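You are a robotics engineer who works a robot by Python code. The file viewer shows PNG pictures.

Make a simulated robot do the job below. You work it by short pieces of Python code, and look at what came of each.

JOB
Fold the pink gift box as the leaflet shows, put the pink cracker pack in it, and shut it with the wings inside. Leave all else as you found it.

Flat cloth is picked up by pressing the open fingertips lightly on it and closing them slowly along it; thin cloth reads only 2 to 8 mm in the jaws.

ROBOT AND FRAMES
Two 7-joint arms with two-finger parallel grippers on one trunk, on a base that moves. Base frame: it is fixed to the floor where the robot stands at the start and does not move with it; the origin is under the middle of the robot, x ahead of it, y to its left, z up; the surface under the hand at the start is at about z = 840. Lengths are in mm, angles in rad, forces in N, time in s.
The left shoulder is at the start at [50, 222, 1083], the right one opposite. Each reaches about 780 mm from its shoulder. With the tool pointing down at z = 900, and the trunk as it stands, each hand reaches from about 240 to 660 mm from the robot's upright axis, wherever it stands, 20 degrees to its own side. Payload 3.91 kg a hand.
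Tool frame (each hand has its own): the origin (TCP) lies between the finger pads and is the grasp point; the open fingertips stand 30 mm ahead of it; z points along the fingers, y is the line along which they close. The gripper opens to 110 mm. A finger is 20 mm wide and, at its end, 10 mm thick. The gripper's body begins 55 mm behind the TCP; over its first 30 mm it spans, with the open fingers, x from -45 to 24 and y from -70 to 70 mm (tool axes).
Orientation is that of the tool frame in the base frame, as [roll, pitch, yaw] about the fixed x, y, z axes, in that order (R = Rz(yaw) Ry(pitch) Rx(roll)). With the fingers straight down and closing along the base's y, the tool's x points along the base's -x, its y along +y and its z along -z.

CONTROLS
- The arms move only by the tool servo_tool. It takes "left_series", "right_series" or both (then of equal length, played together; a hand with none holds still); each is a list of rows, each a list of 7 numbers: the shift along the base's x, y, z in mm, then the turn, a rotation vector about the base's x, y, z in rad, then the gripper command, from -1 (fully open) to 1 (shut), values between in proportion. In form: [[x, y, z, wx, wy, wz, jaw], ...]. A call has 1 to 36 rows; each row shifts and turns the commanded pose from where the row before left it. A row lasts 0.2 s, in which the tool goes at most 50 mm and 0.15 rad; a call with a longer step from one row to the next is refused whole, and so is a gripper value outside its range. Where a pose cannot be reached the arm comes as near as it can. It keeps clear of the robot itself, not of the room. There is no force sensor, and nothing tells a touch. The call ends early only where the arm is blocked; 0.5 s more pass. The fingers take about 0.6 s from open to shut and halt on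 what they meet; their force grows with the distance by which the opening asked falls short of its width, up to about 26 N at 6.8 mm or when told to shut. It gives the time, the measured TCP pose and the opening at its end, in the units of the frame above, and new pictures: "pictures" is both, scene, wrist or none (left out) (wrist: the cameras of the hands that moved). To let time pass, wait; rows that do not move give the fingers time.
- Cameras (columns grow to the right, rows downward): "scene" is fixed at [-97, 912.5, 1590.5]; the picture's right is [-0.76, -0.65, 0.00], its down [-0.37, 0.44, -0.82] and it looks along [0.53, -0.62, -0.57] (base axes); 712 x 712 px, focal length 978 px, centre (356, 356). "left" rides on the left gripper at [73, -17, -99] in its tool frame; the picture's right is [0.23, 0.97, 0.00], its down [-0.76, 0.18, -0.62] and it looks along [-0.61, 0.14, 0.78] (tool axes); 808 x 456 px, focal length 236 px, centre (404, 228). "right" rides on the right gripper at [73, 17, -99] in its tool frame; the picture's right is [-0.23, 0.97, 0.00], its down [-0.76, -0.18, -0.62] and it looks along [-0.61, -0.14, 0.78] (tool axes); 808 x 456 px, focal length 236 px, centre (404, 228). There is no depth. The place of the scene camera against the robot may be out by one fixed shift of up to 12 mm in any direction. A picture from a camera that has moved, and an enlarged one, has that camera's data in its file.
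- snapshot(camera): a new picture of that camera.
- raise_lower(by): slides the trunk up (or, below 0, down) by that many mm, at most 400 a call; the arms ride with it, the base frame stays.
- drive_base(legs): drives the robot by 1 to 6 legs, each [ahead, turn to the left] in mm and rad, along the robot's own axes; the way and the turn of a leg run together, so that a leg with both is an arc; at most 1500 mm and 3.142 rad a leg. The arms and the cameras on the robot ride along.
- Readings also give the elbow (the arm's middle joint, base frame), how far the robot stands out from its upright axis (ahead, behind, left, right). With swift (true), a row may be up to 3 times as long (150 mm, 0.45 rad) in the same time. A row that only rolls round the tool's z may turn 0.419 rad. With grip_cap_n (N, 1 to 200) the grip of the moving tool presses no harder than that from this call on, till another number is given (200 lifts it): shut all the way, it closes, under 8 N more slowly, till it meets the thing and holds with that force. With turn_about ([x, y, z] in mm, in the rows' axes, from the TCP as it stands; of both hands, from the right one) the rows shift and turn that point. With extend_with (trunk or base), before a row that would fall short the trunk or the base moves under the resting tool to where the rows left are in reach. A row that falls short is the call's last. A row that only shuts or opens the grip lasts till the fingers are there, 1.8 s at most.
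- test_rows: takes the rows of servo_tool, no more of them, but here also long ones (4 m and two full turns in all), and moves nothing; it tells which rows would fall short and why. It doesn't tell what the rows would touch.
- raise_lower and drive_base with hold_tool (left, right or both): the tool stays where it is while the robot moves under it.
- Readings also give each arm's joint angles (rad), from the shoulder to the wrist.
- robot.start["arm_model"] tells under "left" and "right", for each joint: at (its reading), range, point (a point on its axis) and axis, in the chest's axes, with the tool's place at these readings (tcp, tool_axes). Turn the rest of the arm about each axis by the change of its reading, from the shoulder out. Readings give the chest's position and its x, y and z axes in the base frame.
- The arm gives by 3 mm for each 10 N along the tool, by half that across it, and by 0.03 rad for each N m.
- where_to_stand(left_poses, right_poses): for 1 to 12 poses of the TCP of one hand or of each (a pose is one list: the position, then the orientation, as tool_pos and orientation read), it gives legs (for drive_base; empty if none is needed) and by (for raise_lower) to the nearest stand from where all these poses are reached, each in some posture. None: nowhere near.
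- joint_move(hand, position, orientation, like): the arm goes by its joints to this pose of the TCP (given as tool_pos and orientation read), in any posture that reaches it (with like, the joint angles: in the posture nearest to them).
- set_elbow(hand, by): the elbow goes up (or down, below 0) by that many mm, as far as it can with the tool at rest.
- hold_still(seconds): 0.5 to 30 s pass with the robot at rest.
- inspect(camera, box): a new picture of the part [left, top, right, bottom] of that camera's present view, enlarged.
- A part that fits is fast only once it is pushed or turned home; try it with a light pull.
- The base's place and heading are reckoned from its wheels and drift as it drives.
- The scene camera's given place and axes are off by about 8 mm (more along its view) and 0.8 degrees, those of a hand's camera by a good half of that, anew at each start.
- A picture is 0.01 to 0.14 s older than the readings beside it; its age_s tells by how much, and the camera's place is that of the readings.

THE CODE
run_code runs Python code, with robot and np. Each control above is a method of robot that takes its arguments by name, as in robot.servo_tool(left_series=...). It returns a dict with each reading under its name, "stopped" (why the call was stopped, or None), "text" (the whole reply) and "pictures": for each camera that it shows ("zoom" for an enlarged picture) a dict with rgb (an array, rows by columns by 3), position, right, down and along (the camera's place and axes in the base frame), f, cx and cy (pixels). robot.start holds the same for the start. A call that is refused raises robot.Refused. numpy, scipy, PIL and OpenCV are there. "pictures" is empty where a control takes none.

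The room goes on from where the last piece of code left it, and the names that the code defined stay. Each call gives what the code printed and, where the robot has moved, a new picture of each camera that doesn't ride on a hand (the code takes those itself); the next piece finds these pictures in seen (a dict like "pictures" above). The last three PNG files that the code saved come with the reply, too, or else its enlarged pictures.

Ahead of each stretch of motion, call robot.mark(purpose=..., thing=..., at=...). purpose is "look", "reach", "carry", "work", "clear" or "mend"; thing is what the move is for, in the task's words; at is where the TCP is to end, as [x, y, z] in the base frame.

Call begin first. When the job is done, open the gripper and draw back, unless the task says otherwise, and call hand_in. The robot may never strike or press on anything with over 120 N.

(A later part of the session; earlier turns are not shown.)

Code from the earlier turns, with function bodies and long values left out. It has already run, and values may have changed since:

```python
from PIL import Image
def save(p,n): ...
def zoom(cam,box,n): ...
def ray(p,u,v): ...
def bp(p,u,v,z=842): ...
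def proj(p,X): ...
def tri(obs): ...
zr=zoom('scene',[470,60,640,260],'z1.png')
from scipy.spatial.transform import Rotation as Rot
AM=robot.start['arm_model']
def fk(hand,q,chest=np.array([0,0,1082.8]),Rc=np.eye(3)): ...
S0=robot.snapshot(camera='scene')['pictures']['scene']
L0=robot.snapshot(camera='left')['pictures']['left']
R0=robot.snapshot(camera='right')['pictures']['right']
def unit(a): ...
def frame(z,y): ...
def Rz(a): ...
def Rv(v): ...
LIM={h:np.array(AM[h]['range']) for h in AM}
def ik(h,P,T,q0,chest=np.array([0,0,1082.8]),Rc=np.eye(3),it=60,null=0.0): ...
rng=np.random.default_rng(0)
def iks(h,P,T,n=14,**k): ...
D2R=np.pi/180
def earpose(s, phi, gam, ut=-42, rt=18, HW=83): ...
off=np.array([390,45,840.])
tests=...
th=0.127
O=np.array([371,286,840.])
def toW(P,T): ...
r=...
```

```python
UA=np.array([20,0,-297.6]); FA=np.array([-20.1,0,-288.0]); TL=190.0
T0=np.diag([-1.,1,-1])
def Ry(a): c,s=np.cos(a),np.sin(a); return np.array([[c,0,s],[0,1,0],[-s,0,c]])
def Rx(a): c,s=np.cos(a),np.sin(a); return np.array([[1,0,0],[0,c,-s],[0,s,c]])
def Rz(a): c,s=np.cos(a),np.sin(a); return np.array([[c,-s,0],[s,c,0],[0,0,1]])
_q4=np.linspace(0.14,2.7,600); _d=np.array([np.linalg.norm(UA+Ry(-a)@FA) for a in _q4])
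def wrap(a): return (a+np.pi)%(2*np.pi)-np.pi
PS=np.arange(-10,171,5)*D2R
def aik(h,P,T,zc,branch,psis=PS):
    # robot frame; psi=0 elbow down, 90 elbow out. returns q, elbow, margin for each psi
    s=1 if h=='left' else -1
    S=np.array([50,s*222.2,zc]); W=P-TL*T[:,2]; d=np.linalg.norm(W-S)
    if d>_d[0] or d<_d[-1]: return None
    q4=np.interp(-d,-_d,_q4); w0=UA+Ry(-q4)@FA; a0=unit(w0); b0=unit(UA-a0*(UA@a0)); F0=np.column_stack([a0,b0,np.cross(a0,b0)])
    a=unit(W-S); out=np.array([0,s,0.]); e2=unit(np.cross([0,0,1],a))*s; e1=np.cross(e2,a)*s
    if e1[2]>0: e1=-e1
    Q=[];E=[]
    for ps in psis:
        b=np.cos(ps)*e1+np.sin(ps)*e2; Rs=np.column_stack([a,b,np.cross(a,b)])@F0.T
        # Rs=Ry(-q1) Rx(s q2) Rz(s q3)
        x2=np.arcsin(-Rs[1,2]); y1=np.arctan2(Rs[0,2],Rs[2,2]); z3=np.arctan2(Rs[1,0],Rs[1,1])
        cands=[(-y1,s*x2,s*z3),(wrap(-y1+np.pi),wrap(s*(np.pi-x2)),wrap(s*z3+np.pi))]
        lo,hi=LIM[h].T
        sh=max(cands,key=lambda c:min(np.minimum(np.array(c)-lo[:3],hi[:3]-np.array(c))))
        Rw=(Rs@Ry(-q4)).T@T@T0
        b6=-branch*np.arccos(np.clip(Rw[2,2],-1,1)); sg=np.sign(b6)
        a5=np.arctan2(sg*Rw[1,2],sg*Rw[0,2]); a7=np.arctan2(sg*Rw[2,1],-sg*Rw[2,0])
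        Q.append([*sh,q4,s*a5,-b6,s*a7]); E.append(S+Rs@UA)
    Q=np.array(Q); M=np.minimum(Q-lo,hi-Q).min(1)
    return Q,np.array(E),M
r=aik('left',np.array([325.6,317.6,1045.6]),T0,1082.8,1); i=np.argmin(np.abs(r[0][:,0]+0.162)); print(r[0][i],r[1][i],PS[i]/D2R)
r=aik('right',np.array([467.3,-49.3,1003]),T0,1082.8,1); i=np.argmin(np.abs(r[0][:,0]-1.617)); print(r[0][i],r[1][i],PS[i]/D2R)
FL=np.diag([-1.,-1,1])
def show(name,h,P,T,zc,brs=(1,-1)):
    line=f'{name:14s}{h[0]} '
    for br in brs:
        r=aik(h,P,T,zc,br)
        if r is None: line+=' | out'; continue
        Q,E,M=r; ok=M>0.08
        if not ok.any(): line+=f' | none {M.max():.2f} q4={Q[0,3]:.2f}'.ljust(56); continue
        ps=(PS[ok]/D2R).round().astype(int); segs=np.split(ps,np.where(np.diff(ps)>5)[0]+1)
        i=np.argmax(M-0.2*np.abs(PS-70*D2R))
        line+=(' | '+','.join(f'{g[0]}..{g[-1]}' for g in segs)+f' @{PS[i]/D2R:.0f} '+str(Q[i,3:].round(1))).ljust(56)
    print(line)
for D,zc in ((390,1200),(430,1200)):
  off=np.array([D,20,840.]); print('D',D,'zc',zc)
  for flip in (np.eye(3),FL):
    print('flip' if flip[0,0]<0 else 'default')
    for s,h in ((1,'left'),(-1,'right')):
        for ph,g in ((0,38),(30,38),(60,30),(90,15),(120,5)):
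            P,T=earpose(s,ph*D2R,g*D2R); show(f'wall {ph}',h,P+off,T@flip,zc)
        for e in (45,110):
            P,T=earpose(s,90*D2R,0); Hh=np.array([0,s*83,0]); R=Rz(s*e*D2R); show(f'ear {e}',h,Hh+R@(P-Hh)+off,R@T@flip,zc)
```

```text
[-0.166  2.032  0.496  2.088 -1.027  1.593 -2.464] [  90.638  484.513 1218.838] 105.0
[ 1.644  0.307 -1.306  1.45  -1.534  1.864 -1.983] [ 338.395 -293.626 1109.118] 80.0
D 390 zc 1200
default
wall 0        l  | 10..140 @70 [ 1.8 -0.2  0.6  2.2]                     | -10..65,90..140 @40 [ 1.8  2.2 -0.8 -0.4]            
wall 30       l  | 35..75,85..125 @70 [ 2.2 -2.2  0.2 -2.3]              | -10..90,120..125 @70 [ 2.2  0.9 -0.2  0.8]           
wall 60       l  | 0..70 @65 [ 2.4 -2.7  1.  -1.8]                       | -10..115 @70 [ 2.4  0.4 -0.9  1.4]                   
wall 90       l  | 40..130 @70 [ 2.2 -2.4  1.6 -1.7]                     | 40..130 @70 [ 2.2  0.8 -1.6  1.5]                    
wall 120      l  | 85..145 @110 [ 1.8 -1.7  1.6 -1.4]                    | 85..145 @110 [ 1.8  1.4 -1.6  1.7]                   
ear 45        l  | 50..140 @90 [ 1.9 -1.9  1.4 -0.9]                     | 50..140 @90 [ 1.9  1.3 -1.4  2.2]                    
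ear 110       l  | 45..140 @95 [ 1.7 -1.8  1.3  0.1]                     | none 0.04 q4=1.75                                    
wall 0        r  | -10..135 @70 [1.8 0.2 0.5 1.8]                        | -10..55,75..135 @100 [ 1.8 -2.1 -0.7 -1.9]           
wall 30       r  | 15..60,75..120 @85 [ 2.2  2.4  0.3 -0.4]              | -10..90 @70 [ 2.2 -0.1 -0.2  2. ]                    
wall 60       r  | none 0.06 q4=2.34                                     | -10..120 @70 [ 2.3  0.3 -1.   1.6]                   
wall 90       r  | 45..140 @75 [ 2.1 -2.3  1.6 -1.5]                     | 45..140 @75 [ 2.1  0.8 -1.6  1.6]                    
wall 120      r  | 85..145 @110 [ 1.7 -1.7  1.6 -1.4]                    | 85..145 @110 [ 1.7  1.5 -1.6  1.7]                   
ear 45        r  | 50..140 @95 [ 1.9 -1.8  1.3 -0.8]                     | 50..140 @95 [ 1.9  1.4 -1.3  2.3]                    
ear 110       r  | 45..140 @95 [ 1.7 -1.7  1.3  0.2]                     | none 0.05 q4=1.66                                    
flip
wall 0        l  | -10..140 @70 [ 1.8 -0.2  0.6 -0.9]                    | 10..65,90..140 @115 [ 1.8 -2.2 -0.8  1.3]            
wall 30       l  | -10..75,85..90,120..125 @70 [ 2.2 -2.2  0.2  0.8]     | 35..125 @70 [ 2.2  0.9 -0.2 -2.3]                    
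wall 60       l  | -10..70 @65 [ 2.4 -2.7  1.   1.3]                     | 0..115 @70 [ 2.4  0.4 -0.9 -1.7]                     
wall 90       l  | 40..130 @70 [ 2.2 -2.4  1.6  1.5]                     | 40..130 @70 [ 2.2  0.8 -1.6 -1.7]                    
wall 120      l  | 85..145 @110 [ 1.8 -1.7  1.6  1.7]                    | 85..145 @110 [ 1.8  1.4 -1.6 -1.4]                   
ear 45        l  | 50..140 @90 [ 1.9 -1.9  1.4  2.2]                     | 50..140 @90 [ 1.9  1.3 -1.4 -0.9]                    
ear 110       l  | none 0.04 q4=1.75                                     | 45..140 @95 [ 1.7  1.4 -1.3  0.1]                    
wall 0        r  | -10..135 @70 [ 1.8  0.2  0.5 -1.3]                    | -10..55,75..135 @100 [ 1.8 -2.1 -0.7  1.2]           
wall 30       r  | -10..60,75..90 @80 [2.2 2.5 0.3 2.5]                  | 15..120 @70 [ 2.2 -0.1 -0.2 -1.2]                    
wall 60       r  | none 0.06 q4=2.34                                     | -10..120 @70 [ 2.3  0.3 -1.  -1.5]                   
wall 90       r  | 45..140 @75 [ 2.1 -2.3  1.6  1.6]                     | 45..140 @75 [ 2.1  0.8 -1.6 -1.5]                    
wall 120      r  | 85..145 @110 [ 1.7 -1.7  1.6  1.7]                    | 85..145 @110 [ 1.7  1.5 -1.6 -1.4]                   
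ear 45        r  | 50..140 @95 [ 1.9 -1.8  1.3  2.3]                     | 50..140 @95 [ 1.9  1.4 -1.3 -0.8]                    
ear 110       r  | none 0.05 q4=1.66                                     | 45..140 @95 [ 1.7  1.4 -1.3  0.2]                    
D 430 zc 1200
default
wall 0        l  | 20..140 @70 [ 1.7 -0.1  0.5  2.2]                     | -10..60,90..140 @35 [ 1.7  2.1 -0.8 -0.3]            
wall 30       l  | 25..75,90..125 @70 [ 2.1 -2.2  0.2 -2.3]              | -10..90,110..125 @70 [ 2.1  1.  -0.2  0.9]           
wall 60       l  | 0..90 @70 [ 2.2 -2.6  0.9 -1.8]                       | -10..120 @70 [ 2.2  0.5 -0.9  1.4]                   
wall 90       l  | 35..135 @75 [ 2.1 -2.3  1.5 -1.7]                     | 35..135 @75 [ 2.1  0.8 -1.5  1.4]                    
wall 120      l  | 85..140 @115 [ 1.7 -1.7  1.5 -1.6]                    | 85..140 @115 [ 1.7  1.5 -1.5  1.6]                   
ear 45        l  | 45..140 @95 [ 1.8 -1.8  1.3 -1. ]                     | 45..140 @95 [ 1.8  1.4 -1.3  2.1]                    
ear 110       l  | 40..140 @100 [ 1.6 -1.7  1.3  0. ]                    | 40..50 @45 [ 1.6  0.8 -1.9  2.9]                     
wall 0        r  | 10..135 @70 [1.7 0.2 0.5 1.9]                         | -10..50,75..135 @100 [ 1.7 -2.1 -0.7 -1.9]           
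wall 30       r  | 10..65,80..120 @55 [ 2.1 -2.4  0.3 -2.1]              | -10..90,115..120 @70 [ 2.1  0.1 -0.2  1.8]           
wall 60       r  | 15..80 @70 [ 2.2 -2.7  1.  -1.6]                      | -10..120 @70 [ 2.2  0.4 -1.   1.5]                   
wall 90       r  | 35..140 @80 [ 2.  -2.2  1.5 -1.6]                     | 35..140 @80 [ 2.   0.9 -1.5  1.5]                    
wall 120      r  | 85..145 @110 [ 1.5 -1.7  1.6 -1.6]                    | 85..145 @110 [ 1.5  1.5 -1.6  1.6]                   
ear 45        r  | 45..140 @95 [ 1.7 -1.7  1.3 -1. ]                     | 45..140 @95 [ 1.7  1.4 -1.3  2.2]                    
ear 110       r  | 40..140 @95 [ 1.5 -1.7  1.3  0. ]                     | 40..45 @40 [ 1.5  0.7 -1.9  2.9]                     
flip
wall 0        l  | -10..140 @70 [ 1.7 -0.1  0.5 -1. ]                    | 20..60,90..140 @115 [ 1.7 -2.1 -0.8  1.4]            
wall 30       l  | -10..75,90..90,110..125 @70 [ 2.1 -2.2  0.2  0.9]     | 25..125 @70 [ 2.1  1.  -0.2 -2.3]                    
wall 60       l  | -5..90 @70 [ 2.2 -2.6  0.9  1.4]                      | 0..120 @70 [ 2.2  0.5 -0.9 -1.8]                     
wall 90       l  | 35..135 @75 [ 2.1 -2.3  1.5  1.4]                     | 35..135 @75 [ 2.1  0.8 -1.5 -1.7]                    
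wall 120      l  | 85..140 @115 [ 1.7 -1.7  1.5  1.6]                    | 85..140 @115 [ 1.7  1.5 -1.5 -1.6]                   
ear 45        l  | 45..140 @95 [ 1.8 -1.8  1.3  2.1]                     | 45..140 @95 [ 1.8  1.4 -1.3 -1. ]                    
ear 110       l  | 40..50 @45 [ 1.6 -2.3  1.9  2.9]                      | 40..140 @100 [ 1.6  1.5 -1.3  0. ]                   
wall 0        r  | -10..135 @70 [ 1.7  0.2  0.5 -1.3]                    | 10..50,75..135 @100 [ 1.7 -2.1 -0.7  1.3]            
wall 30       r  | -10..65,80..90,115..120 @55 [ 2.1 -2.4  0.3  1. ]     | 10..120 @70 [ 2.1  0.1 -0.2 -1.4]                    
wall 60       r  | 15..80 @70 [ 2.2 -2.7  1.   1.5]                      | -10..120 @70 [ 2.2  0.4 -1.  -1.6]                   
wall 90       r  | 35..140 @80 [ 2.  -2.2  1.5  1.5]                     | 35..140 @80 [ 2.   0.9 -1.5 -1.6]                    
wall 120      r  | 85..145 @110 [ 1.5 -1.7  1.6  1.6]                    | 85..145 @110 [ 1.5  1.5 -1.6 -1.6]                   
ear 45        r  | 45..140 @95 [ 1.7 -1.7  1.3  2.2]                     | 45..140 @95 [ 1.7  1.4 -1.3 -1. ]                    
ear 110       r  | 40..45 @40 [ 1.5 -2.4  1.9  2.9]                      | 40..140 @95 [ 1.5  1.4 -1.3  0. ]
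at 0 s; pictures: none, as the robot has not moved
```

```python
def show1(name,h,P,T,zc,br=-1,pss=(50,70,90,110)):
    r=aik(h,P,T,zc,br,np.array(pss)*D2R)
    if r is None: print(name,h,'out'); return
    print(f'{name:12s}{h[0]} q4={r[0][0,3]:.1f} '+' | '.join(f'{p}: '+' '.join(f'{x:5.1f}' for x in q[4:])+('!' if m<0.08 else ' ') for p,q,m in zip(pss,r[0],r[2])))
D,zc=410,1210; off=np.array([D,20,840.])
for s,h in ((1,'left'),(-1,'right')):
    for ph,g in ((0,55),(15,55),(30,55),(45,50),(60,42),(75,33),(90,22),(120,5)):
        P,T=earpose(s,ph*D2R,g*D2R); show1(f'wall {ph}',h,P+off,T@FL,zc)
    for e in (45,110):
        P,T=earpose(s,90*D2R,0); Hh=np.array([0,s*83,0]); R=Rz(s*e*D2R); show1(f'ear {e}',h,Hh+R@(P-Hh)+off,R@T@FL,zc)
    for nm,y in (('hold camout',[s,0,0]),('hold camrob',[0,1,0]),('hold camfar',[0,-1,0])):
        T=frame([0,-s*.45,-.9],y); print(T[:,0]); 
        for br in (1,-1): show1(nm+str(br),h,np.array([105,0,0])-30*T[:,2]+off,T,zc,br)
```

```text
wall 0      l q4=1.8 50:  -3.0  -0.4   1.7! | 70:  -2.3  -0.5   1.2  | 90:  -1.9  -0.8   0.9  | 110:  -1.7  -1.0   0.9 
wall 15     l q4=2.0 50:  -2.8  -0.1   1.4! | 70:  -1.8  -0.4   0.5  | 90:  -1.6  -0.7   0.5  | 110:  -1.4  -1.0   0.5 
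wall 30     l q4=2.1 50:  -0.7  -0.2  -0.9  | 70:  -1.1  -0.4  -0.3  | 90:  -1.1  -0.7  -0.1  | 110:  -1.1  -1.0   0.1 
wall 45     l q4=2.2 50:  -0.2  -0.5  -1.6  | 70:  -0.5  -0.6  -1.0  | 90:  -0.7  -0.8  -0.6  | 110:  -0.7  -1.0  -0.3 
wall 60     l q4=2.3 50:   0.1  -0.9  -1.8  | 70:  -0.1  -0.9  -1.4  | 90:  -0.2  -0.9  -1.0  | 110:  -0.3  -1.0  -0.6 
wall 75     l q4=2.3 50:   0.2  -1.3  -1.9  | 70:   0.3  -1.3  -1.6  | 90:   0.3  -1.2  -1.3  | 110:   0.3  -1.1  -0.9 
wall 90     l q4=2.2 50:   0.4  -1.7  -2.0  | 70:   0.6  -1.6  -1.7  | 90:   0.7  -1.4  -1.4  | 110:   0.8  -1.2  -1.2 
wall 120    l q4=1.7 50:   0.5  -2.2  -2.0! | 70:   0.9  -2.1  -1.7! | 90:   1.2  -1.8  -1.6  | 110:   1.4  -1.6  -1.5 
ear 45      l q4=1.8 50:   0.9  -1.9  -1.2  | 70:   1.1  -1.6  -1.1  | 90:   1.3  -1.4  -1.0  | 110:   1.5  -1.1  -0.9 
ear 110     l q4=1.6 50:   0.9  -1.8  -0.2  | 70:   1.1  -1.6  -0.0  | 90:   1.3  -1.4   0.0  | 110:   1.6  -1.1   0.1 
[ 0.     0.894 -0.447]
hold camout1l q4=1.2 50:  -2.0   1.3   2.2  | 70:  -1.7   1.2   2.3  | 90:  -1.4   1.0   2.3  | 110:  -1.1   0.8   2.2 
hold camout-1l q4=1.2 50:   1.2  -1.3  -0.9  | 70:   1.4  -1.2  -0.9  | 90:   1.7  -1.0  -0.9  | 110:   2.1  -0.8  -1.0 
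[-1.  0. -0.]
hold camrob1l q4=1.2 50:  -2.0   1.3  -2.5  | 70:  -1.7   1.2  -2.4  | 90:  -1.4   1.0  -2.4  | 110:  -1.1   0.8  -2.5 
hold camrob-1l q4=1.2 50:   1.2  -1.3   0.6  | 70:   1.4  -1.2   0.7  | 90:   1.7  -1.0   0.7  | 110:   2.1  -0.8   0.6 
[1. 0. 0.]
hold camfar1l q4=1.2 50:  -2.0   1.3   0.6  | 70:  -1.7   1.2   0.7  | 90:  -1.4   1.0   0.7  | 110:  -1.1   0.8   0.6 
hold camfar-1l q4=1.2 50:   1.2  -1.3  -2.5  | 70:   1.4  -1.2  -2.4  | 90:   1.7  -1.0  -2.4  | 110:   2.1  -0.8  -2.5 
wall 0      r q4=1.8 50:  -2.3  -0.5   1.1  | 70:  -1.9  -0.7   0.8  | 90:  -1.6  -1.0   0.8  | 110:  -1.4  -1.2   0.8 
wall 15     r q4=2.0 50:  -1.7  -0.3   0.3  | 70:  -1.5  -0.6   0.3  | 90:  -1.3  -0.9   0.3  | 110:  -1.2  -1.2   0.4 
wall 30     r q4=2.1 50:  -1.0  -0.5  -0.6  | 70:  -1.0  -0.7  -0.3  | 90:  -1.0  -1.0  -0.1  | 110:  -0.9  -1.2   0.1 
wall 45     r q4=2.2 50:  -0.4  -0.7  -1.2  | 70:  -0.6  -0.8  -0.8  | 90:  -0.6  -1.0  -0.5  | 110:  -0.6  -1.2  -0.2 
wall 60     r q4=2.3 50:  -0.1  -1.0  -1.6  | 70:  -0.1  -1.0  -1.2  | 90:  -0.2  -1.1  -0.9  | 110:  -0.2  -1.1  -0.5 
wall 75     r q4=2.3 50:   0.2  -1.4  -1.8  | 70:   0.3  -1.3  -1.5  | 90:   0.3  -1.2  -1.1  | 110:   0.3  -1.1  -0.8 
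wall 90     r q4=2.1 50:   0.4  -1.8  -1.9  | 70:   0.6  -1.6  -1.6  | 90:   0.8  -1.4  -1.3  | 110:   0.9  -1.2  -1.1 
wall 120    r q4=1.6 50:   0.6  -2.2  -1.9! | 70:   0.9  -2.1  -1.7! | 90:   1.2  -1.8  -1.6  | 110:   1.5  -1.6  -1.5 
ear 45      r q4=1.8 50:   0.9  -1.8  -1.2  | 70:   1.1  -1.6  -1.0  | 90:   1.3  -1.4  -0.9  | 110:   1.5  -1.1  -0.9 
ear 110     r q4=1.6 50:   0.9  -1.8  -0.1  | 70:   1.1  -1.6   0.0  | 90:   1.4  -1.4   0.1  | 110:   1.6  -1.1   0.1 
[-0.    -0.894 -0.447]
hold camout1r q4=1.1 50:  -2.0   1.3   2.3  | 70:  -1.7   1.1   2.3  | 90:  -1.4   0.9   2.3  | 110:  -1.1   0.8   2.2 
hold camout-1r q4=1.1 50:   1.2  -1.3  -0.9  | 70:   1.4  -1.1  -0.8  | 90:   1.7  -0.9  -0.8  | 110:   2.1  -0.8  -0.9 
[-1.  0.  0.]
hold camrob1r q4=1.1 50:  -2.0   1.3  -2.5  | 70:  -1.7   1.1  -2.4  | 90:  -1.4   0.9  -2.4  | 110:  -1.1   0.8  -2.5 
hold camrob-1r q4=1.1 50:   1.2  -1.3   0.7  | 70:   1.4  -1.1   0.7  | 90:   1.7  -0.9   0.7  | 110:   2.1  -0.8   0.7 
[1. 0. 0.]
hold camfar1r q4=1.1 50:  -2.0   1.3   0.7  | 70:  -1.7   1.1   0.7  | 90:  -1.4   0.9   0.7  | 110:  -1.1   0.8   0.7 
hold camfar-1r q4=1.1 50:   1.2  -1.3  -2.5  | 70:   1.4  -1.1  -2.4  | 90:   1.7  -0.9  -2.4  | 110:   2.1  -0.8  -2.5
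at 0 s; pictures: none, as the robot has not moved
```

```python
VIEWS=[]
def snap(cams=('left','right'),tag=''):
    out={}
    for c in cams:
        r=robot.snapshot(camera=c); p=r['pictures'][c]; p['cam']=c; p['tag']=tag; out[c]=p; VIEWS.append(p); save(p,f'{c}.png')
    return out
robot.mark(purpose='reach',thing='pink gift box',at=[437,225,1130])
r=robot.drive_base(legs=[[0,1.742],[217,0],[0,-1.612]]); print(r['text']); ST=r
V1=snap(tag='afterdrive')
```

```text
t: 9.9
left_tool_pos: [249.7, 559.6, 1045.4]
left_orientation: [-3.141, 0.0, -3.042]
left_opening: 110.1
left_joint angles: [-0.162, 2.035, 0.49, 2.089, -1.025, 1.59, -2.464]
left_elbow: [-1.5, 698.6, 1222.7]
right_tool_pos: [426.8, 208.1, 1002.9]
right_orientation: [3.14, 0.001, -3.043]
right_opening: 109.9
right_joint angles: [1.616, 0.3, -1.267, 1.452, -1.564, 1.89, -1.983]
right_elbow: [325.9, -43.7, 1102.8]
trunk travel left (down, up): [-325.0, 157.0]
robot x, y, heading: [-42.7, 210.3, 0.102]
stands out: [512.0, 293.0, 558.0, 360.0]
chest position: [-42.6, 212.3, 1083.4]
chest axes: [[0.995, 0.1, 0.0], [-0.1, 0.995, -0.0001], [0.0, 0.0001, 1.0]]
at 10 s; pictures: scene, left.png, right.png
```

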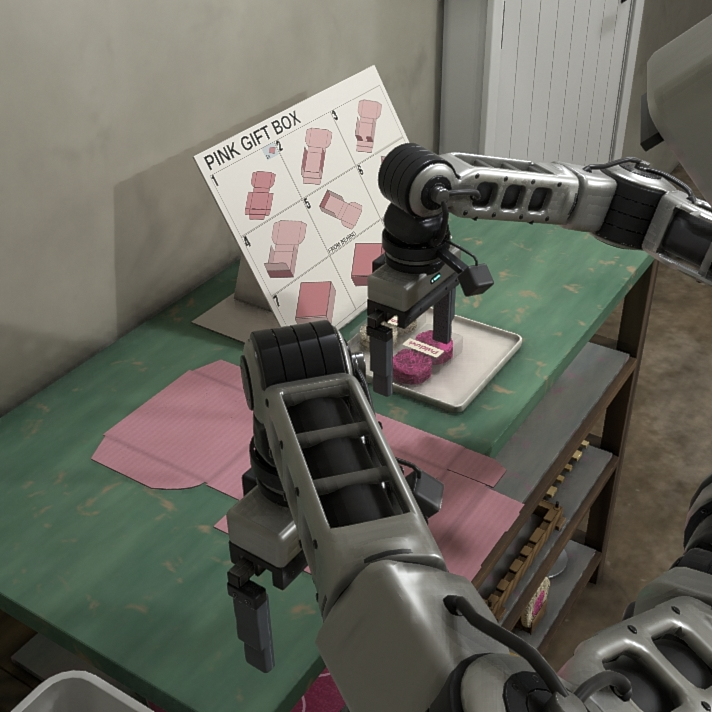

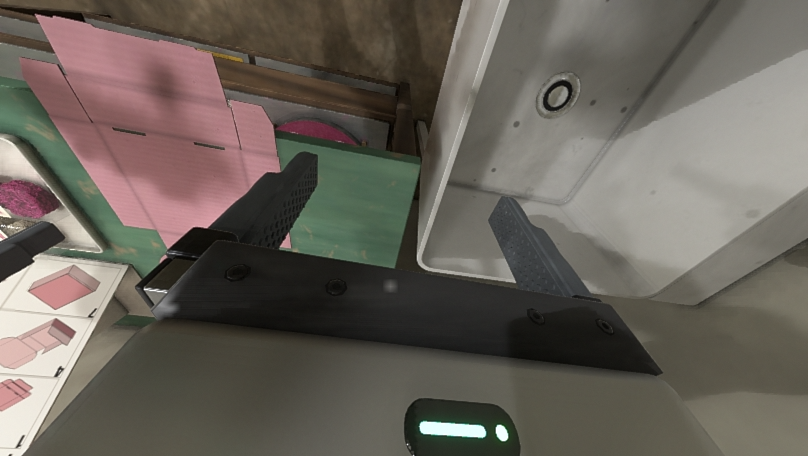

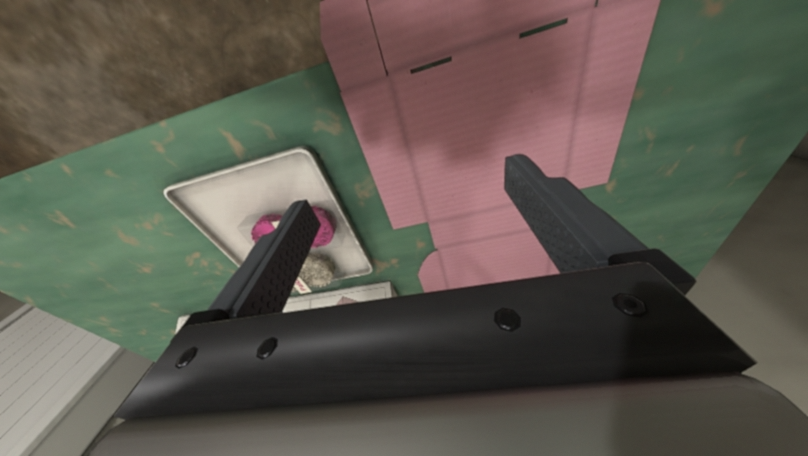

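```python
import time, cv2
from PIL import ImageDraw
def pose(h,st=None):
    st=st or ST
    return np.array(st[h+'_tool_pos'],float),Rot.from_euler('xyz',st[h+'_orientation']).as_matrix()
HV={}
def hires(cam,tag,k=4,rows=None):
    W,H=(712,712) if cam=='scene' else (808,456)
    w,h=W//k,H//k; img=np.zeros((H*k,W*k,3),np.uint8); p0=None
    for j in (rows if rows is not None else range(k if cam=='scene' else 3)):
        for i in range(k):
            p=robot.inspect(camera=cam,box=[i*w,j*h,(i+1)*w,(j+1)*h])['pictures']['zoom']
            img[j*H:(j+1)*H,i*W:(i+1)*W]=p['rgb']
            if p0 is None: p0=dict(p); p0['cx']=p['cx']+i*W; p0['cy']=p['cy']+j*H
    p0['rgb']=img; p0['cam']=cam
    if cam!='scene': p0['P'],p0['T']=pose(cam)
    HV[tag]=p0; return p0
t0=time.time()
for c in ('left','right'):
    p=hires(c,c[0].upper()+'1'); print({k:v for k,v in p.items() if k!='rgb'})
    Rc=np.column_stack([p['right'],p['down'],p['along']]); print(p['T'].T@(p['position']-p['P']),p['T'].T@Rc)
print(time.time()-t0)
zoom('scene',[340,300,480,420],'z1.png'); PK0=robot.inspect(camera='scene',box=[340,300,480,420])['pictures']['zoom']
Image.fromarray(HV['L1']['rgb'][0:1100,0:1400]).save('z2.png')
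Image.fromarray(HV['R1']['rgb'][0:1200,1150:2750]).save('z3.png')
```

```text
{'position': array([ 178. ,  534.2, 1144.6]), 'right': array([-0.324,  0.946,  0.001]), 'down': array([0.74 , 0.253, 0.623]), 'along': array([ 0.589,  0.202, -0.782]), 'f': 943.0, 'cx': 1616.0, 'cy': 912.0, 'age_s': 0.096, 'cam': 'left', 'P': array([ 249.7,  559.6, 1045.4]), 'T': array([[-0.995, -0.099,  0.   ],
       [-0.099,  0.995, -0.001],
       [-0.   , -0.001, -1.   ]])}
[ 73.87  -18.204 -99.189] [[ 0.228 -0.762 -0.606]
 [ 0.974  0.177  0.143]
 [-0.001 -0.623  0.782]]
{'position': array([ 351.9,  217.4, 1102.6]), 'right': array([0.13 , 0.992, 0.001]), 'down': array([ 0.776, -0.102,  0.623]), 'along': array([ 0.618, -0.08 , -0.782]), 'f': 943.0, 'cx': 1616.0, 'cy': 912.0, 'age_s': 0.12, 'cam': 'right', 'P': array([ 426.8,  208.1, 1002.9]), 'T': array([[-0.995, -0.098,  0.001],
       [-0.098,  0.995,  0.002],
       [-0.001,  0.002, -1.   ]])}
[ 73.521  16.786 -99.747] [[-0.227 -0.763 -0.606]
 [ 0.974 -0.177 -0.142]
 [ 0.001 -0.622  0.783]]
13.90219259262085
at 10 s; pictures: z1.png, z2.png, z3.png
```

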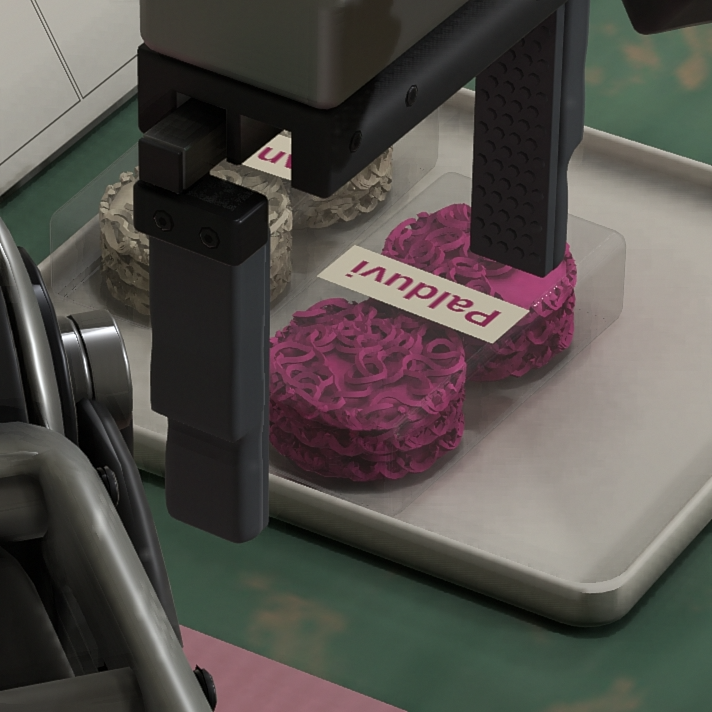

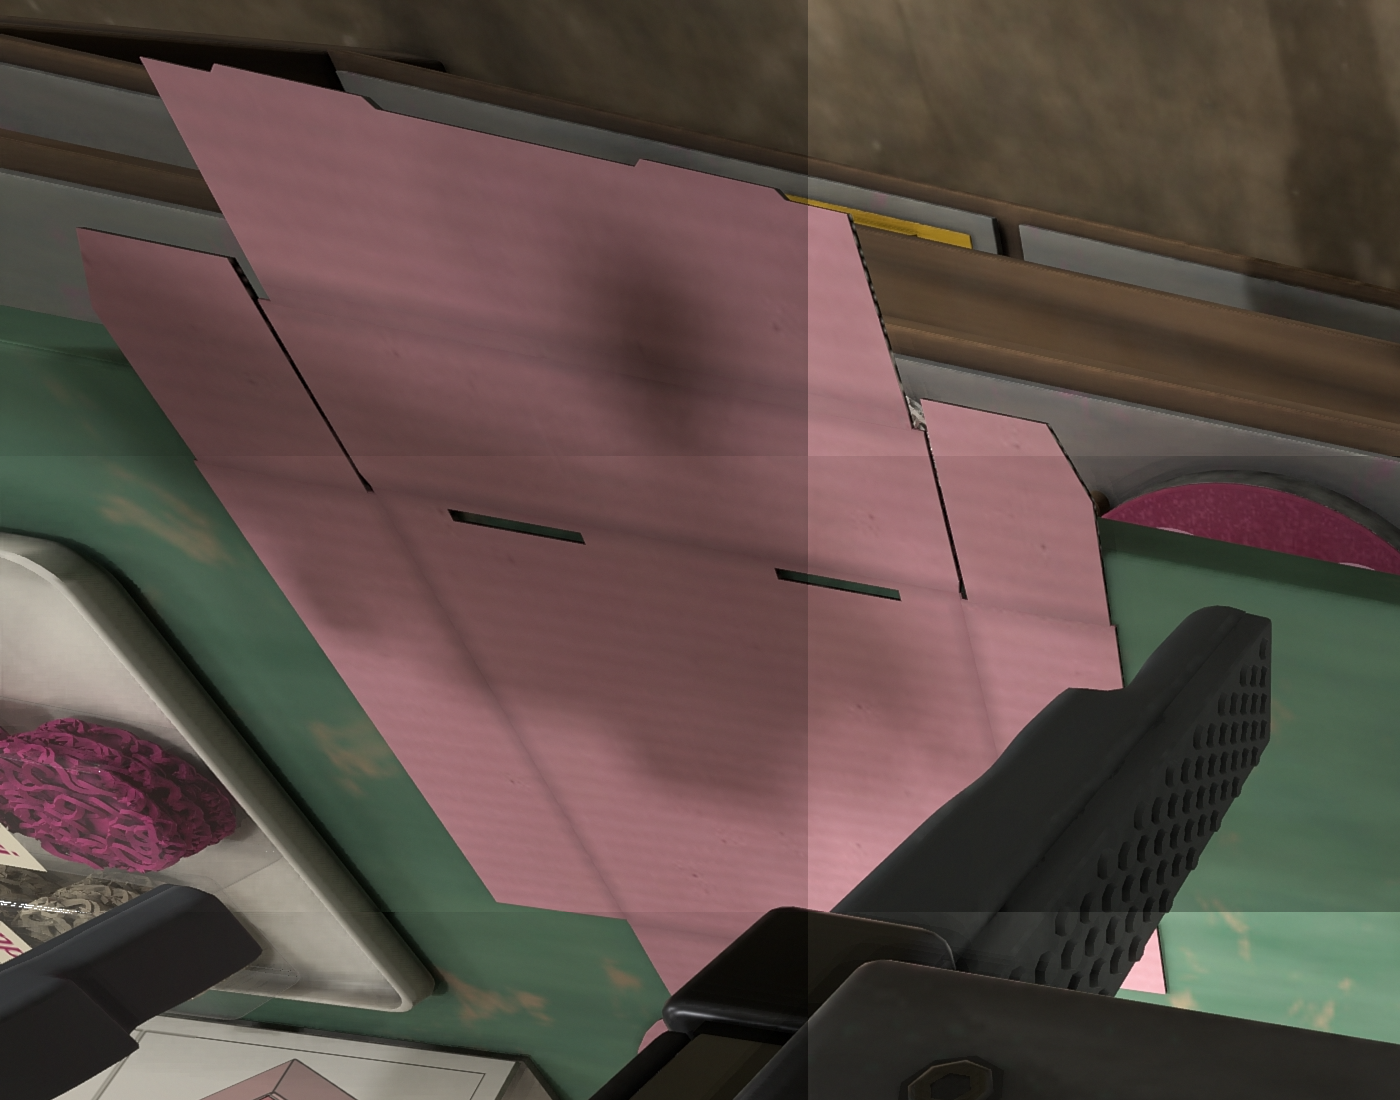

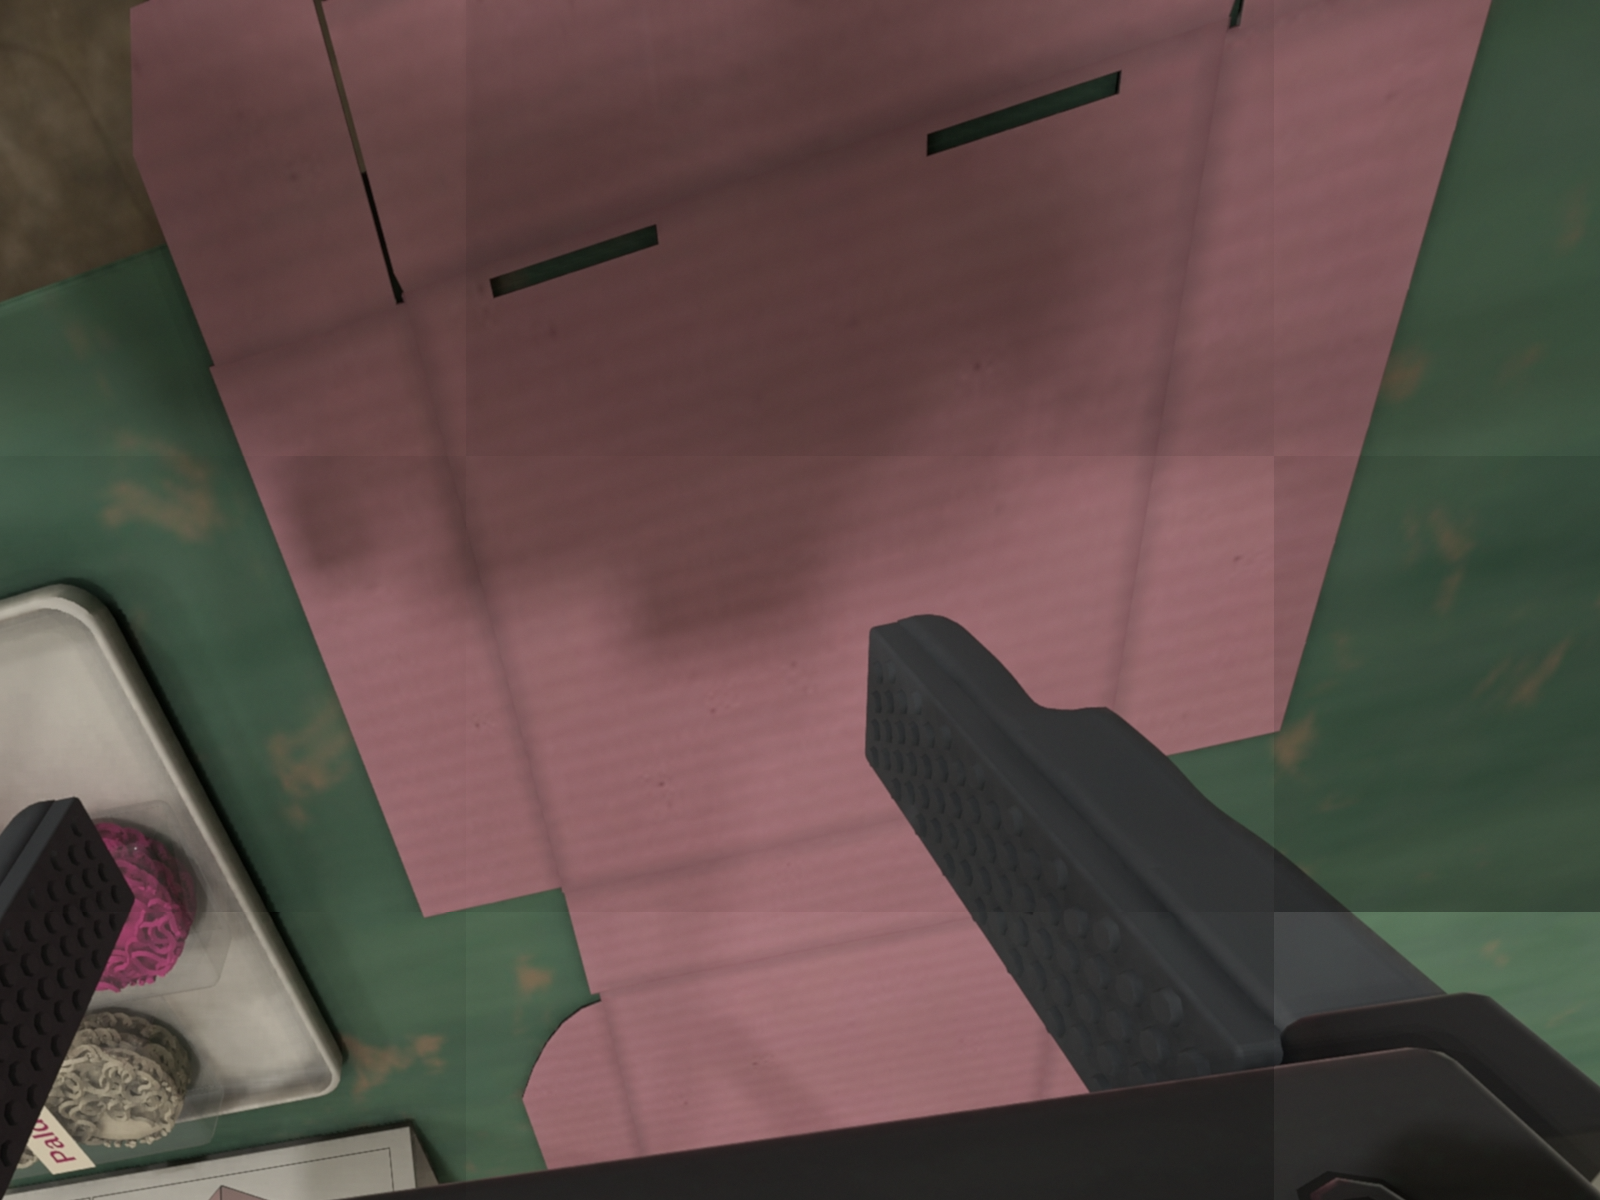

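```python
robot.mark(purpose='reach',thing='pink gift box',at=[427,208,1130])
ST=robot.raise_lower(by=127); print(ST['text'])
for c in ('left','right'): hires(c,c[0].upper()+'2')
Image.fromarray(HV['L2']['rgb'][0:1000,200:1400]).save('z2.png')
Image.fromarray(HV['R2']['rgb'][0:1100,1150:2550]).save('z3.png')
```

```text
t: 12.0
left_tool_pos: [248.9, 559.6, 1171.6]
left_orientation: [-3.141, -0.002, -3.042]
left_opening: 110.1
left_joint angles: [-0.164, 2.032, 0.49, 2.091, -1.028, 1.588, -2.463]
left_elbow: [-1.0, 701.7, 1345.7]
right_tool_pos: [427.1, 209.2, 1128.4]
right_orientation: [3.14, 0.001, -3.043]
right_opening: 109.9
right_joint angles: [1.616, 0.3, -1.269, 1.454, -1.564, 1.888, -1.981]
right_elbow: [323.9, -45.6, 1225.2]
trunk travel left (down, up): [-452.0, 30.0]
robot x, y, heading: [-42.7, 210.2, 0.102]
stands out: [512.0, 293.0, 558.0, 360.0]
chest position: [-43.3, 210.7, 1210.7]
chest axes: [[0.995, 0.0998, -0.0002], [-0.0998, 0.995, -0.0001], [0.0002, 0.0001, 1.0]]
at 12 s; pictures: scene, z2.png, z3.png
```

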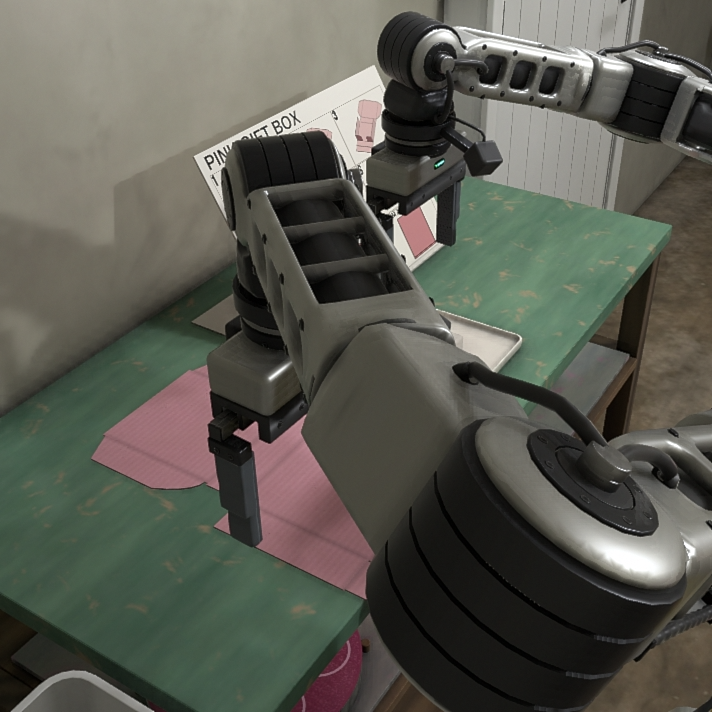

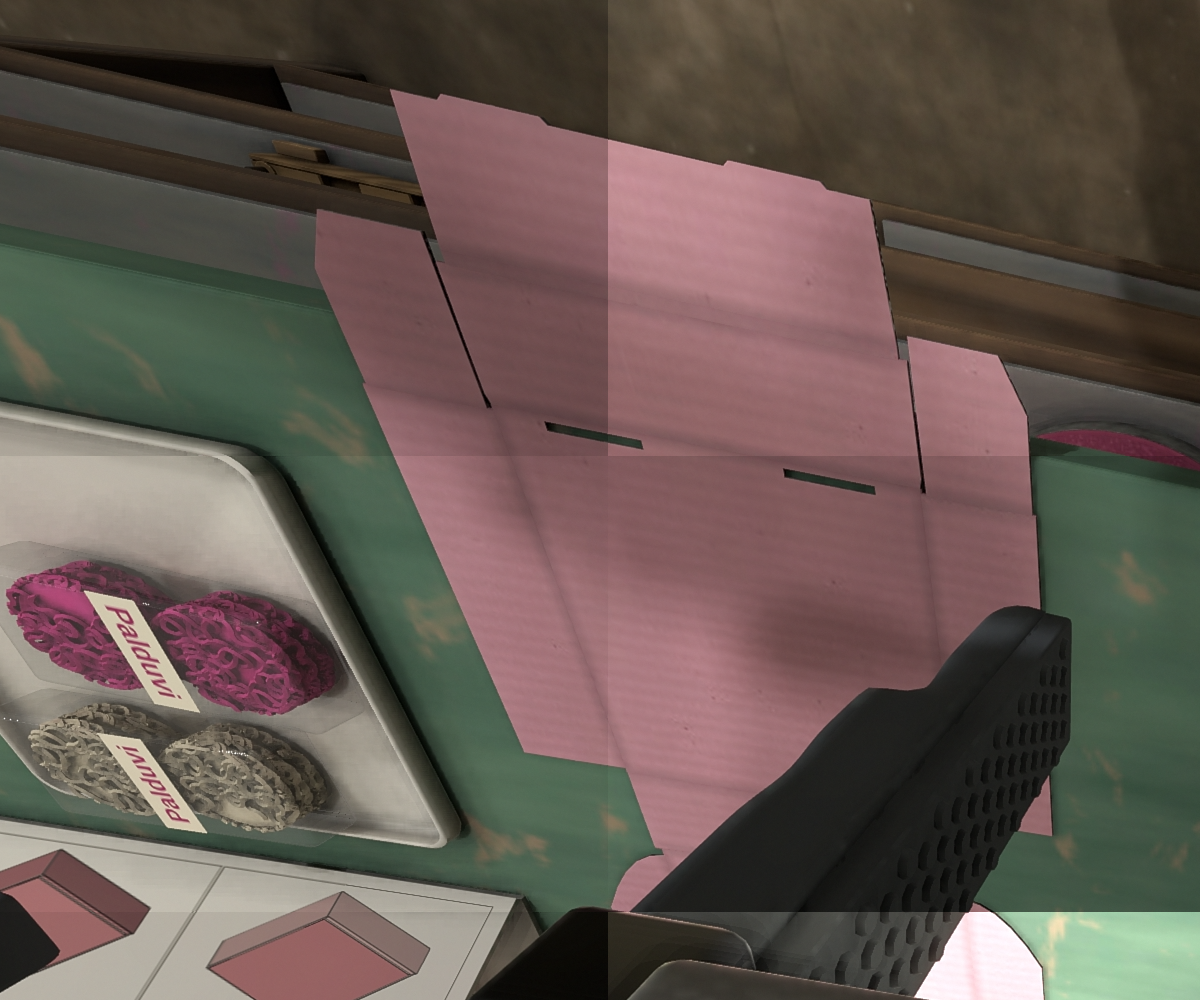

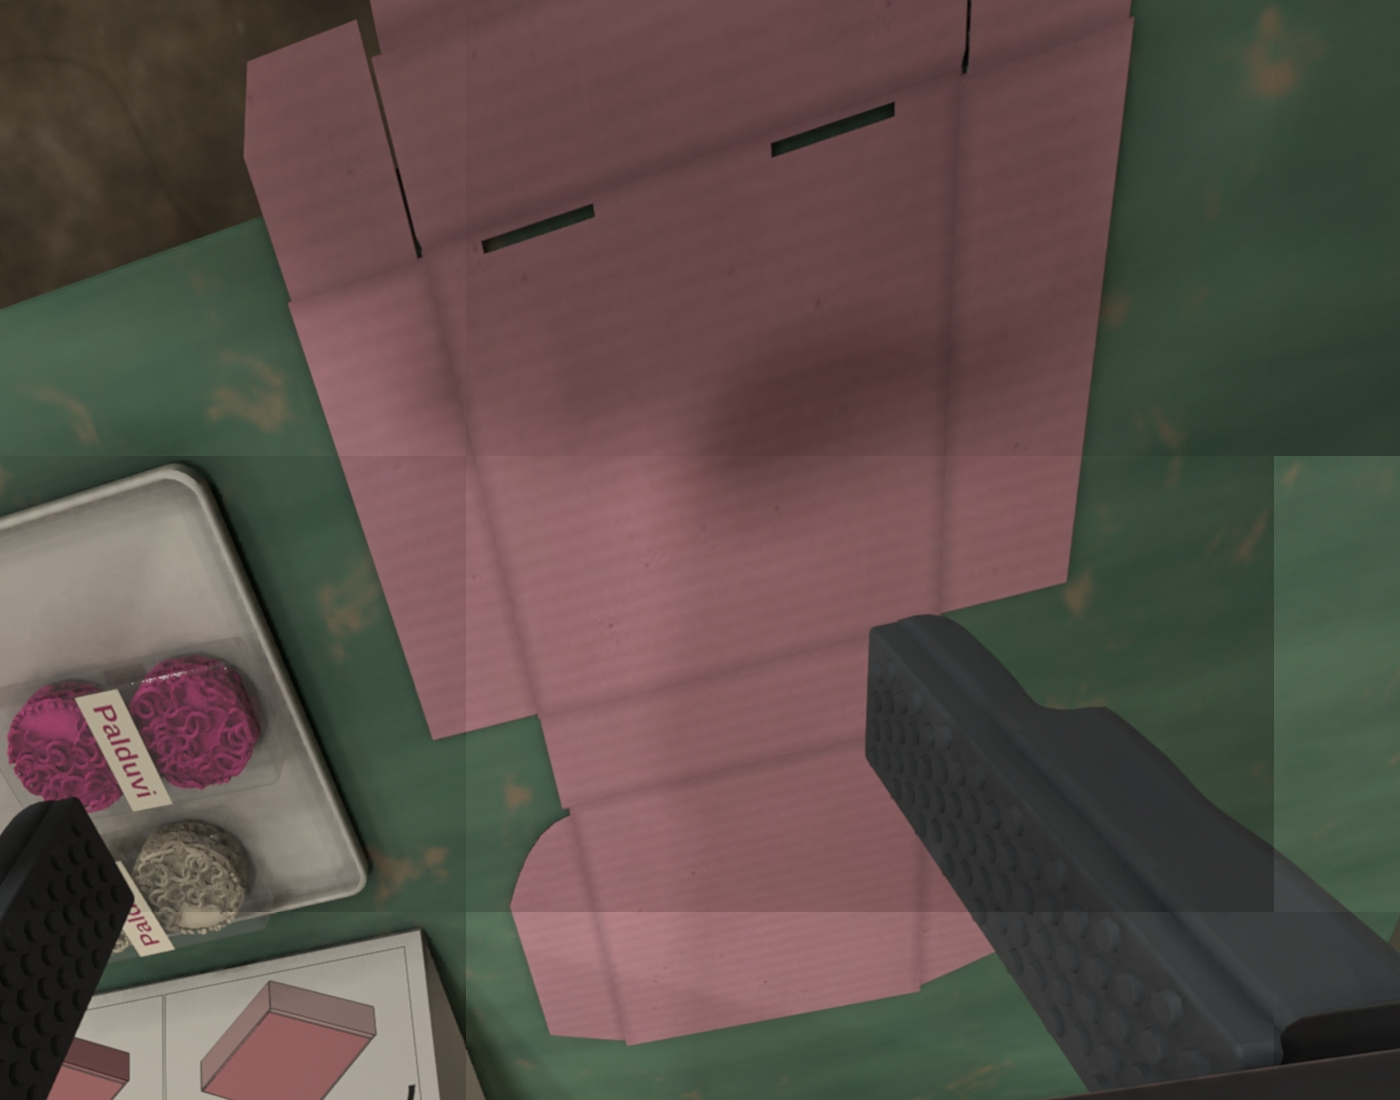

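```python
from scipy.optimize import least_squares
def parse(s,ox=0,oy=0):
    import re
    return {m[0]:(float(m[1])+ox,float(m[2])+oy) for m in re.findall(r'(\w+) \((\d+\.?\d*),(\d+\.?\d*)\)',s)}
OB={}
OB['L1']=parse("iwR (140,57); iwL (847,214); etiR (230,258); etoR (77,228); echR (94,305); swfR (194,460); ntR (371,491); so1R (448,509); so2R (452,521); si1R (580,532); si2R (585,544); si1L (775,568); si2L (778,580); so1L (898,589); so2L (901,601); ntL (964,599); swfL (1114,627); etiL (921,400); etoL (1047,424); echL (1093,497); fwtL (924,431); fwtR (261,298); swbR (497,902); bbR (626,919); swbL (1166,993)")
OB['L2']=parse("iwR (390,89); iwL (870,200); etiR (422,231); etoR (317,209); echR (315,267); swfR (362,383); ntR (489,408); so1R (544,421); so2R (547,431); si1R (640,440); si2R (644,449); si1L (783,468); si2L (785,478); so1L (874,486); so2L (876,495); ntL (923,493); swfL (1035,516); etiL (907,337); etoL (997,355); echL (1026,413); fwtL (906,360); swbR (525,752); bbR (626,768); swbL (1052,835); bwtR (654,850)",200)
OB['R1']=parse("etoR (130,8); echR (134,157); swfR (209,368); ntR (400,303); so1R (490,279); so2R (493,298); si1R (657,224); si2R (659,243); si1L (927,134); si2L (926,156); so1L (1122,70); so2L (1120,92); ntL (1233,27); swbR (424,917); bbR (562,887); swbL (1280,731); bwtR (591,994); wcR (523,1100)",1150)
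OB['R2']=parse("etiR (357,19); etoR (247,62); echR (244,157); swfR (288,303); ntR (419,258); so1R (481,241); so2R (483,254); si1R (594,203); si2R (595,216); si1L (771,143); si2L (771,157); so1L (895,101); so2L (895,116); ntL (964,74); swfL (1134,17); swbR (433,740); bbR (538,714); swbL (1067,582); bwtR (562,808); wcR (510,907); wfR (551,1034); lfR (627,1046); lfL (920,991); fwtR (372,57)",1150)
CAM0={'left':(np.array([73.,-17,-99]),np.array([[0.2276,-0.7615,-0.6070],[0.9738,0.1780,0.1419],[0,-0.6233,0.7820]])),
      'right':(np.array([73.,17,-99]),np.array([[-0.2276,-0.7615,-0.6070],[0.9738,-0.1780,-0.1419],[0,-0.6233,0.7820]]))}
for c in CAM0:
    U,_,Vt=np.linalg.svd(CAM0[c][1]); CAM0[c]=(CAM0[c][0],U@Vt)
def pj_tool(cam,Xt,cal):
    t,R=CAM0[cam]; t=t+cal[:3]; R=Rv(cal[3:])@R; Y=(np.atleast_2d(Xt)-t)@R
    return np.c_[1616+943*Y[:,0]/Y[:,2],912+943*Y[:,1]/Y[:,2]]
for c in ('left','right'): print(c,pj_tool(c,np.array([[10,55,30],[-10,55,30],[10,-55,30],[-10,-55,30.]]),np.zeros(6)))
im=Image.new('RGB',(1600,800))
for k,(tag,x,y) in enumerate((('L1',1200,560),('L1',1900,740),('R1',1130,740),('R1',1960,570))):
    a=np.clip(HV[tag]['rgb'][y:y+250,x:x+200].astype(float)*2,0,255).astype('uint8')
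    im.paste(Image.fromarray(a).resize((400,500),Image.LANCZOS),(400*k,0))
im.crop((0,0,1600,500)).save('z1.png')
```

```text
left [[1968.189  788.099]
 [1915.126  886.355]
 [1253.935  635.578]
 [1254.637  757.04 ]]
right [[1978.065  635.578]
 [1977.363  757.04 ]
 [1263.811  788.099]
 [1316.874  886.355]]
at 12 s; pictures: z1.png
```

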